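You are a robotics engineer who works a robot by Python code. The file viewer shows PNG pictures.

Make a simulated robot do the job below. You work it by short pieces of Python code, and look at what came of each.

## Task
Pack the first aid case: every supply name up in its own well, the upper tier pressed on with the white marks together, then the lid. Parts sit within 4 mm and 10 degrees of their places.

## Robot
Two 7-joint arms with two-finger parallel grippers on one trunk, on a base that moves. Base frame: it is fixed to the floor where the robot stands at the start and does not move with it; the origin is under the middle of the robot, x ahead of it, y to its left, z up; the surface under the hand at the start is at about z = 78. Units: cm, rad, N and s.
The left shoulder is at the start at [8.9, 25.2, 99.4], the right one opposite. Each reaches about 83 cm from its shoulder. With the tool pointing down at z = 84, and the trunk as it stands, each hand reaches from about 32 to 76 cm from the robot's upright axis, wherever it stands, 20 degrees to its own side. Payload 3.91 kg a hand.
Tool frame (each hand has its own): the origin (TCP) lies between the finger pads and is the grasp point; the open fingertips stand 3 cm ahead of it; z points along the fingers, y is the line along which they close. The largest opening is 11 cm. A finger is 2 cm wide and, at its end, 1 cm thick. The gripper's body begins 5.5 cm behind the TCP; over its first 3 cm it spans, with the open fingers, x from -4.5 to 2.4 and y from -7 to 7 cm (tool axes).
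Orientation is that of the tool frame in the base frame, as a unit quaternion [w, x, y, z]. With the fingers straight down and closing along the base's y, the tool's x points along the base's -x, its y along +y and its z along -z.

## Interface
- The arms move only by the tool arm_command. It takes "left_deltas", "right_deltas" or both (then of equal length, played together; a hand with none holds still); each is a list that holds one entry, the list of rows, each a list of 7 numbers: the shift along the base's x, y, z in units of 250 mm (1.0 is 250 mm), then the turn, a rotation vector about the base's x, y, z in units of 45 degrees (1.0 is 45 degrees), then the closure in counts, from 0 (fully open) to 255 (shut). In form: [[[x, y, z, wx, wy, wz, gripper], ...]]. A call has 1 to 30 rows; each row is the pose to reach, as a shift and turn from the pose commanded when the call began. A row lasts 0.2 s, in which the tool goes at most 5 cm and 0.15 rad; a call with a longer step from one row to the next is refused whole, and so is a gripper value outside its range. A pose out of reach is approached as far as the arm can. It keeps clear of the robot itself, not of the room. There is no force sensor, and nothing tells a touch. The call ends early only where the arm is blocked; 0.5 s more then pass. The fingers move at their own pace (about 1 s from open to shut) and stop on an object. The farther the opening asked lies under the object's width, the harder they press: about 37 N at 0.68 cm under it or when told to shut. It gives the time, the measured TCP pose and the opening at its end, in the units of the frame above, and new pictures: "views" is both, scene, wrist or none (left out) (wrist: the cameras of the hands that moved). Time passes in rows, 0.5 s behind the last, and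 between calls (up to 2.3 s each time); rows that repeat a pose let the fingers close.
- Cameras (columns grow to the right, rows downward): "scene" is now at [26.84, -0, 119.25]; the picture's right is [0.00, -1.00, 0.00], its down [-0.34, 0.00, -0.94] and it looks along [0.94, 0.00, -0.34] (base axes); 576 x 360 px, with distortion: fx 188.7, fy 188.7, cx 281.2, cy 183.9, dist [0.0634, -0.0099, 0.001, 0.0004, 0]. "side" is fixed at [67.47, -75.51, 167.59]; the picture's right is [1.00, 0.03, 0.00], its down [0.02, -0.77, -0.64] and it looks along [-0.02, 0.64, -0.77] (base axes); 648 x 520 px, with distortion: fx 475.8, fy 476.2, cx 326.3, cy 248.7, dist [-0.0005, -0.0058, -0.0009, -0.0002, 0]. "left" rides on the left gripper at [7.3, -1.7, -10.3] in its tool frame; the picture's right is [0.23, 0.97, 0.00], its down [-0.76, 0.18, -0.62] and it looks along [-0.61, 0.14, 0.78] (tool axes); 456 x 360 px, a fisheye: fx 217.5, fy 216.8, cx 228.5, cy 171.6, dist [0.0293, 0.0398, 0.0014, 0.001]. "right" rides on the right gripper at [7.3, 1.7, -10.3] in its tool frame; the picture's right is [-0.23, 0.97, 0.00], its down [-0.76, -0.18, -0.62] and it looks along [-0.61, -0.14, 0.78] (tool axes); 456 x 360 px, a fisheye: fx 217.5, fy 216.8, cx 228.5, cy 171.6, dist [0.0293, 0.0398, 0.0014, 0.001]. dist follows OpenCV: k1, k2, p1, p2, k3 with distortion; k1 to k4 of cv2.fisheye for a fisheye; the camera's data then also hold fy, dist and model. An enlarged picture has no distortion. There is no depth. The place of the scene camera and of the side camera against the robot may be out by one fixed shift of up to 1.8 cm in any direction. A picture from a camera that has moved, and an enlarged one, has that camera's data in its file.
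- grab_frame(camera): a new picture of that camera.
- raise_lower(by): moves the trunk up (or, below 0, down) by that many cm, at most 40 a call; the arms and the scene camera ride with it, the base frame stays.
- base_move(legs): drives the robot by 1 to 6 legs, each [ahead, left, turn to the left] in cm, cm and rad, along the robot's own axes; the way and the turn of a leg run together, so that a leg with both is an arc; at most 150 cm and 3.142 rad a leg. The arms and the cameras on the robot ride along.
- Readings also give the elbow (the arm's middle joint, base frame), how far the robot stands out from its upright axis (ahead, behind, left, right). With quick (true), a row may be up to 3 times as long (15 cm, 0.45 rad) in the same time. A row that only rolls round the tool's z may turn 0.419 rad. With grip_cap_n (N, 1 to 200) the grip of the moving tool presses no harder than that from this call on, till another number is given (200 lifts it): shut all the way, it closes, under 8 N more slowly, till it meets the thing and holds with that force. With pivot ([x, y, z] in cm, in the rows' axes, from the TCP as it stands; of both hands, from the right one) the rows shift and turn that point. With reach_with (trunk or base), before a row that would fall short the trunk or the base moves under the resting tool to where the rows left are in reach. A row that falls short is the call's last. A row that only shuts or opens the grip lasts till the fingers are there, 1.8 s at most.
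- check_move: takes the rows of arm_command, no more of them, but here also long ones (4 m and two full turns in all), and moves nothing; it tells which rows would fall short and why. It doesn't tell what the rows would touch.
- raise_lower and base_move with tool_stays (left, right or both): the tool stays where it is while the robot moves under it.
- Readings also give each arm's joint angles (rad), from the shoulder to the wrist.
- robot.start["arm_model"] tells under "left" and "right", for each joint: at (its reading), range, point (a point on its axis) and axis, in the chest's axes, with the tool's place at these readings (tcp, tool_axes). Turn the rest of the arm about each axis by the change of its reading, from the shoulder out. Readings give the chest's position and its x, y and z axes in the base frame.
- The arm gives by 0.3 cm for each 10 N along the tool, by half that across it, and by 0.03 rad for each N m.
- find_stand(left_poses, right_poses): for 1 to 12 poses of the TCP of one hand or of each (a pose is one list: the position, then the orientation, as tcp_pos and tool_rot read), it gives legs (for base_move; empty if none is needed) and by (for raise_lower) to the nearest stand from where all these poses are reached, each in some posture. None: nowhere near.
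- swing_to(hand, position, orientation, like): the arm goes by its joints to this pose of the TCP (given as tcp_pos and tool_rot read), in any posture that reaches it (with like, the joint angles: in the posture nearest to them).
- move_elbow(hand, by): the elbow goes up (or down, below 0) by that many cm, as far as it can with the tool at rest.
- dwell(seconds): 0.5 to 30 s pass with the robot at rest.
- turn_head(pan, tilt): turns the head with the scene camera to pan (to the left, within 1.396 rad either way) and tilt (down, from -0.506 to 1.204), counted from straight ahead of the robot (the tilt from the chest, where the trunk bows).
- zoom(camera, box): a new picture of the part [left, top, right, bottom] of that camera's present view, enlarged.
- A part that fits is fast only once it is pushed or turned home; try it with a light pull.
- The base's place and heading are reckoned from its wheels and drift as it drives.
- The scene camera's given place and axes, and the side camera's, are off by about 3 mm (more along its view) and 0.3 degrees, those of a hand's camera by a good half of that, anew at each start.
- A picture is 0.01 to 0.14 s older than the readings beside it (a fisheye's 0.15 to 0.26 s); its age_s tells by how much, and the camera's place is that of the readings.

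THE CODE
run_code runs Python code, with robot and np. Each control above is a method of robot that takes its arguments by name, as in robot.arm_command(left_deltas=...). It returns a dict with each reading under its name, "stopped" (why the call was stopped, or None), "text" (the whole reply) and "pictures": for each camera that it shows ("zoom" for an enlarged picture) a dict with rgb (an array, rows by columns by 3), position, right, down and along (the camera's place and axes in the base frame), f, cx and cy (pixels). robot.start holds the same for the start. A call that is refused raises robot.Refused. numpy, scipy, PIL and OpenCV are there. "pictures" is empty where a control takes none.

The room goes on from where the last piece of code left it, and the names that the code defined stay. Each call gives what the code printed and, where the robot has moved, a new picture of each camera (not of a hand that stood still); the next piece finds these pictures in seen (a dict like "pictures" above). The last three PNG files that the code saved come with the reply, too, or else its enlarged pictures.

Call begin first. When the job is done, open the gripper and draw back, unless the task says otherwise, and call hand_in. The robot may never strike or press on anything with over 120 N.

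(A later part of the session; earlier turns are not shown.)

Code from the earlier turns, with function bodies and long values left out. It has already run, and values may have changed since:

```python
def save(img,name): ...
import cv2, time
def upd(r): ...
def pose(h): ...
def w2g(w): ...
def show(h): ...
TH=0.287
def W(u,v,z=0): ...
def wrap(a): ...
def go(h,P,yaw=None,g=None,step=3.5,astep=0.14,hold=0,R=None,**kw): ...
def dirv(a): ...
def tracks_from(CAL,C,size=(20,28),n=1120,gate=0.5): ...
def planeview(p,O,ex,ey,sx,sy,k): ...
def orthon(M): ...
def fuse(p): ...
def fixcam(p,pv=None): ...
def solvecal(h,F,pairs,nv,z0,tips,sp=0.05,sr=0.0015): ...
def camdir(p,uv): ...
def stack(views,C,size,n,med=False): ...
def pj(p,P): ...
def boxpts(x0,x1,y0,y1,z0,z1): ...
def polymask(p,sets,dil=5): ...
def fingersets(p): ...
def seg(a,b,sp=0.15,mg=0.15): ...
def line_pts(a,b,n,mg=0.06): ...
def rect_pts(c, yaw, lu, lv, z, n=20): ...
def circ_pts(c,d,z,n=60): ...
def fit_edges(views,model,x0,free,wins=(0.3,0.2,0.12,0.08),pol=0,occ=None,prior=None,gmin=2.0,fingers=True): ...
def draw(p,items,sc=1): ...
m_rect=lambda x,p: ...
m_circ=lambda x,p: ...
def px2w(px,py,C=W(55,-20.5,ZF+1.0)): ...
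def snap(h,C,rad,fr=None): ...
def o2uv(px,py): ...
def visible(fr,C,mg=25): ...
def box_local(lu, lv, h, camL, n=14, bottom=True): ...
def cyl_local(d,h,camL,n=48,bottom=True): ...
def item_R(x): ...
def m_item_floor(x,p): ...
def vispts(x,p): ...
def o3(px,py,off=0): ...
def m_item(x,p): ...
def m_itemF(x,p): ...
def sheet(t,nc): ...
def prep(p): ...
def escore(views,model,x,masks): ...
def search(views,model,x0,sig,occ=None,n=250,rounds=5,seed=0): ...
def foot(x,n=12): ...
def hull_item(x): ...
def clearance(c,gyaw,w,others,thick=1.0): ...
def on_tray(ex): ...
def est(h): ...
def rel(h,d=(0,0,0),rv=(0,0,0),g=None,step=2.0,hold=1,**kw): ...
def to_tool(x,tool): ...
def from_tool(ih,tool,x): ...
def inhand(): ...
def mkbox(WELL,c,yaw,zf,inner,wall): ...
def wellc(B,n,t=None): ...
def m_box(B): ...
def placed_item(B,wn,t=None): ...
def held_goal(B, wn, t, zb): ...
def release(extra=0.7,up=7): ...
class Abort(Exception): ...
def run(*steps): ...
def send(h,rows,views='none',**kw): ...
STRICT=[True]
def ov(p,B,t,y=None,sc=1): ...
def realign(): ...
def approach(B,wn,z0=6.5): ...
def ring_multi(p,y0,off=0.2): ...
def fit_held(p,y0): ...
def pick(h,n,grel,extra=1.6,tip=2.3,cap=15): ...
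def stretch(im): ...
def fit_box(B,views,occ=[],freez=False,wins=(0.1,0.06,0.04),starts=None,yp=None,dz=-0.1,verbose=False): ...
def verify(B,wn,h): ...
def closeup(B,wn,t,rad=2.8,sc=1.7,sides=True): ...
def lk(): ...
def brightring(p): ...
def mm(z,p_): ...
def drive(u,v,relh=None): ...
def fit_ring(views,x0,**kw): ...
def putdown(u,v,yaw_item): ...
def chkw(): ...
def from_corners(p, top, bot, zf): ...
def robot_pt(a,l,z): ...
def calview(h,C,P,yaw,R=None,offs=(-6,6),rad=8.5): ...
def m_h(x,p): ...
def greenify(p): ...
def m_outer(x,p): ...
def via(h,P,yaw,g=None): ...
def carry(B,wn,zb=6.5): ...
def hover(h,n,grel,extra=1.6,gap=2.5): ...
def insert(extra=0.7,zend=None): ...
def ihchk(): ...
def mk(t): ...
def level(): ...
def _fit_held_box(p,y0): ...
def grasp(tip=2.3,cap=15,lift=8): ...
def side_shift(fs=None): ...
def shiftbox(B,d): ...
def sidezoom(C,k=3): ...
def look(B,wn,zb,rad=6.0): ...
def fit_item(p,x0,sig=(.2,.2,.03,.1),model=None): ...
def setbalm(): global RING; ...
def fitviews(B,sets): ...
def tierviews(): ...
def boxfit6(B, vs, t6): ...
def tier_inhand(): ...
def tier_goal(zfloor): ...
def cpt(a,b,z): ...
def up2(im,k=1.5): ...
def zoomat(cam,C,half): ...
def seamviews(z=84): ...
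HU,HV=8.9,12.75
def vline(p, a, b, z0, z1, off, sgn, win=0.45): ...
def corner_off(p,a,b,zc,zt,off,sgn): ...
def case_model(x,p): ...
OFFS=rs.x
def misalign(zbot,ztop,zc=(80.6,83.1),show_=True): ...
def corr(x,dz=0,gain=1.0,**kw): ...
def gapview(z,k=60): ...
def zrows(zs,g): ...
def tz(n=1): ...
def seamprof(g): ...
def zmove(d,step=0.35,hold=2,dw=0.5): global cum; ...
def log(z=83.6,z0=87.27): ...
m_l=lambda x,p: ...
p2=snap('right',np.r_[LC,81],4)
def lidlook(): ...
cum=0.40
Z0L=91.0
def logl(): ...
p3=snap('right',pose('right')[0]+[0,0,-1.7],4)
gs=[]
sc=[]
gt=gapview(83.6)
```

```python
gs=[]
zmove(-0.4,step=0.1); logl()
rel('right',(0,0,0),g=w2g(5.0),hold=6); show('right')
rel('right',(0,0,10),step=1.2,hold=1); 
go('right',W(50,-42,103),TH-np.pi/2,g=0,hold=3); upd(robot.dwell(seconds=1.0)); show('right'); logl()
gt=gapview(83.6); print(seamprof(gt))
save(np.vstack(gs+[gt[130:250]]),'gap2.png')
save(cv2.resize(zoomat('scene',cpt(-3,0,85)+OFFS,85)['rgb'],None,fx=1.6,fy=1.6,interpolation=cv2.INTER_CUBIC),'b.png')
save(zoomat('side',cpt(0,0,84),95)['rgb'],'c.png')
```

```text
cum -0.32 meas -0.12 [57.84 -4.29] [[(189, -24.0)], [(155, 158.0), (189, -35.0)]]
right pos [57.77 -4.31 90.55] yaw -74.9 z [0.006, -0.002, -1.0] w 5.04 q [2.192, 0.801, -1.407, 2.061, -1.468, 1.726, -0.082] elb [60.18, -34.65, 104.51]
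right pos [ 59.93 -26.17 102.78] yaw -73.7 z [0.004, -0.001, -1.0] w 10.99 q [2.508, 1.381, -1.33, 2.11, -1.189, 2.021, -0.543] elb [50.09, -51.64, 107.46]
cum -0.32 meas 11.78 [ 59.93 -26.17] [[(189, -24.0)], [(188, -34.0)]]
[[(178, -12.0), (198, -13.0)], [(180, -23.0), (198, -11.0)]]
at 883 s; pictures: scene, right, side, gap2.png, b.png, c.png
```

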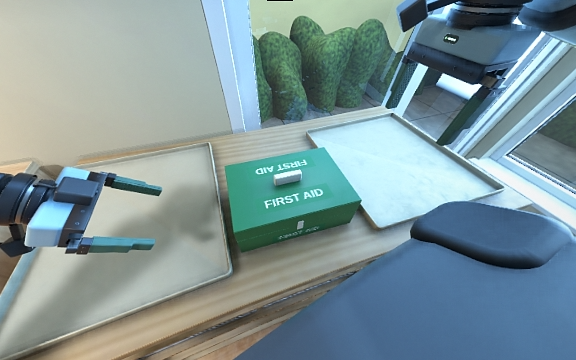

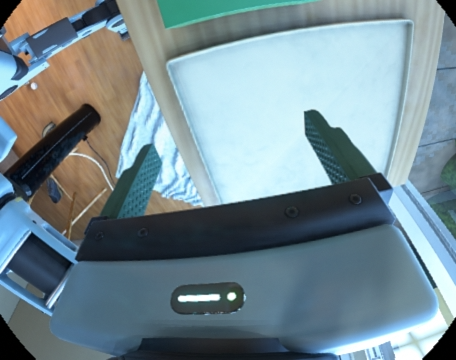

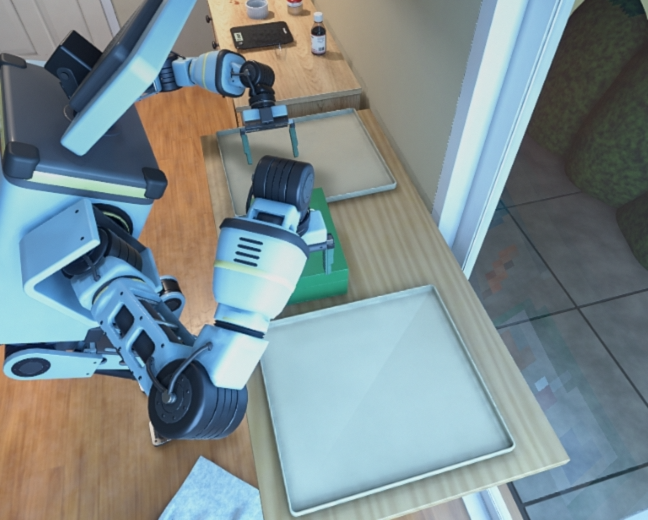

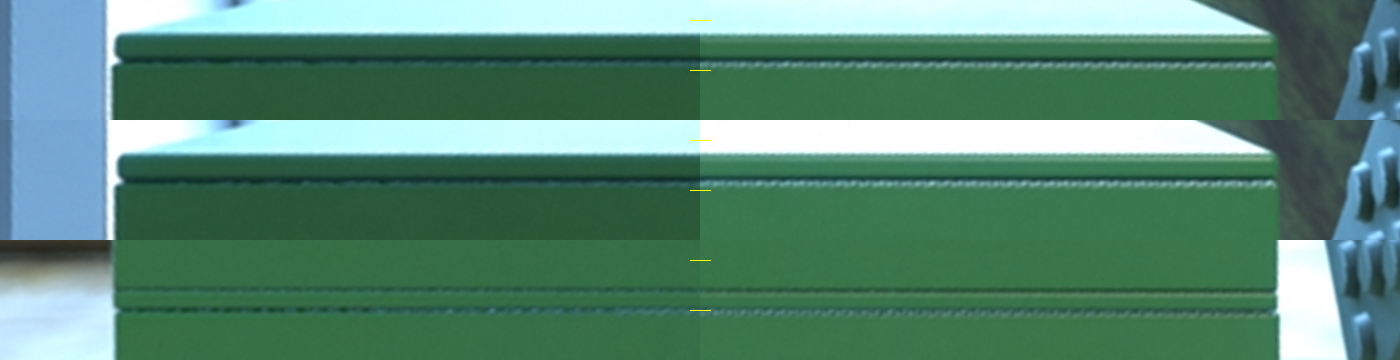

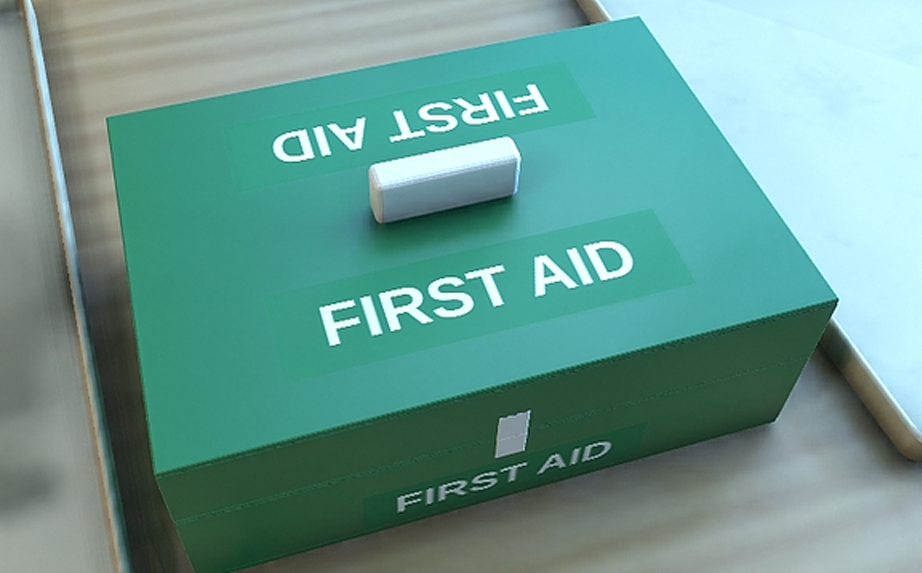

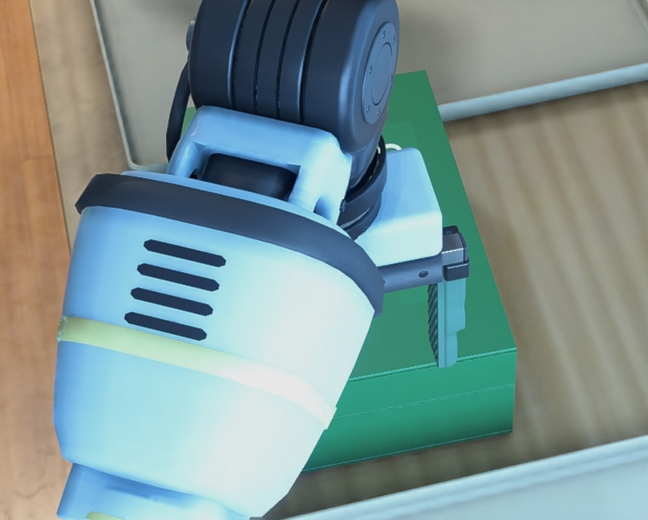

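```python
STRICT[0]=False
rel('left',(0,0,12),step=2.5,hold=0)
rel('left',W(-4,6,0)-W(0,0,0),step=2.5,hold=1)
go('right',W(46,-62,102),TH-np.pi/2,g=0,hold=1); upd(robot.dwell(seconds=1.5)); show('right'); show('left')
save(zoomat('side',cpt(0,0,84),95)['rgb'],'c.png')
save(cv2.resize(zoomat('scene',cpt(-3,0,84)+OFFS,90)['rgb'],None,fx=1.6,fy=1.6,interpolation=cv2.INTER_CUBIC),'b.png')
```

```text
['right hand out of reach, approached as far as the arm can: row 2 (row 2: joint 1, 6 at its end (1 is at the shoulder); short by 3.6 cm and 0.0 rad)']
right pos [ 60.18 -29.49 102.68] yaw -73.3 z [0.0, 0.0, -1.0] w 10.99 q [2.742, 1.47, -1.571, 2.1, -1.203, 2.03, -0.661] elb [47.59, -53.65, 107.05]
left pos [ 43.88  27.62 100.77] yaw -73.6 z [0.213, -0.729, -0.651] w 11.0 q [1.965, 0.904, -1.016, 1.831, -0.953, 1.391, 2.347] elb [12.89, 49.84, 100.78]
at 888 s; pictures: scene, right, left, side, c.png, b.png
```

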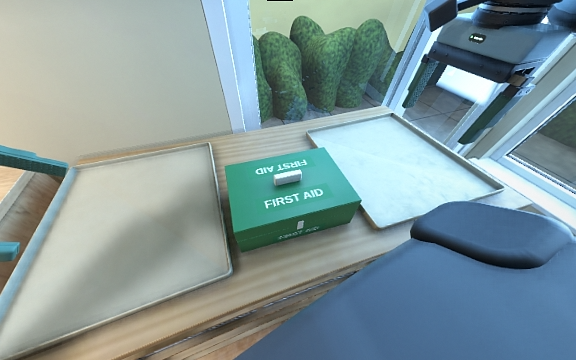

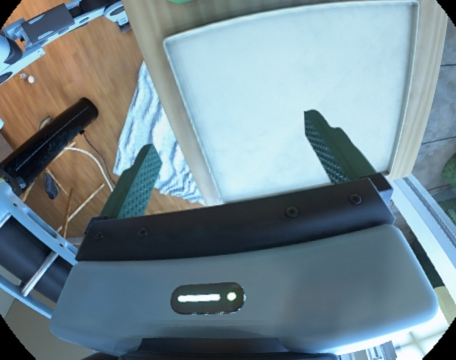

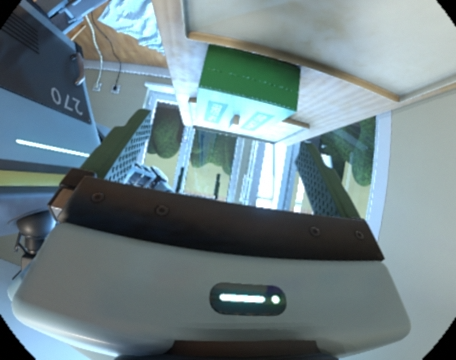

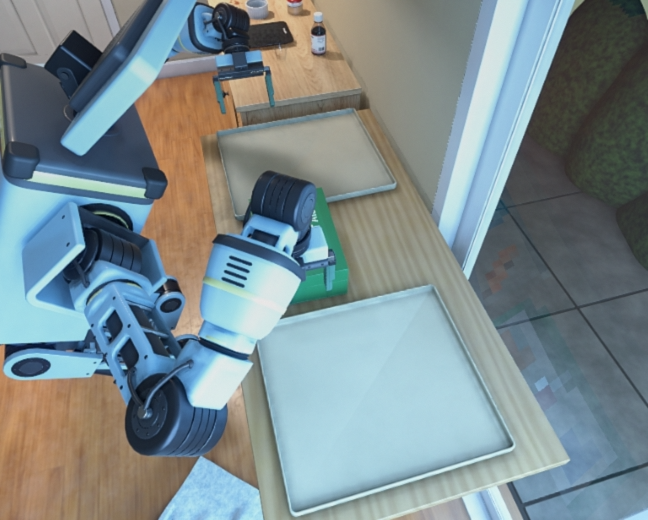

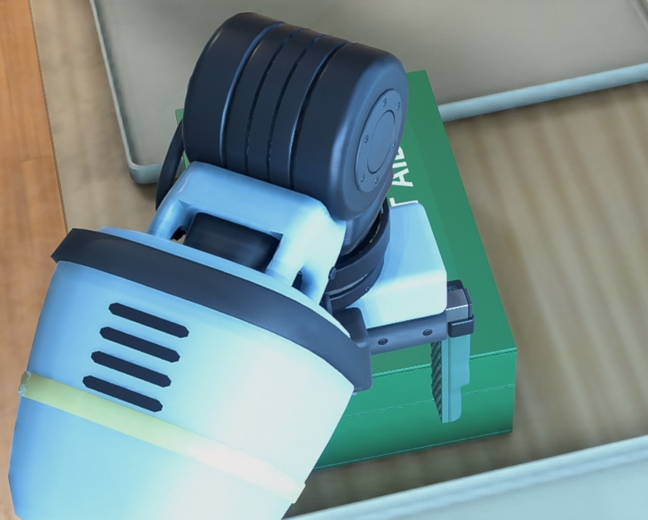

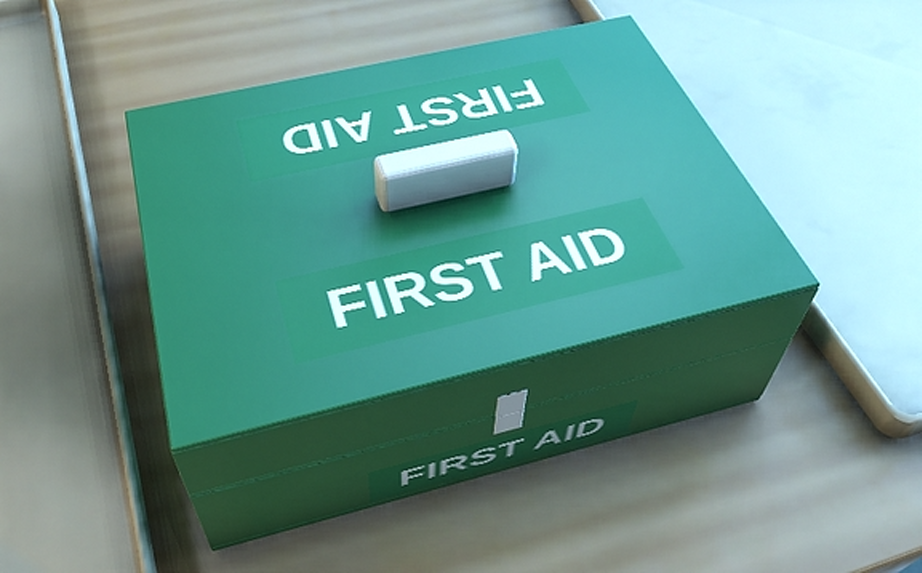

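Request:
hand_in()

```text
Handed in.
```

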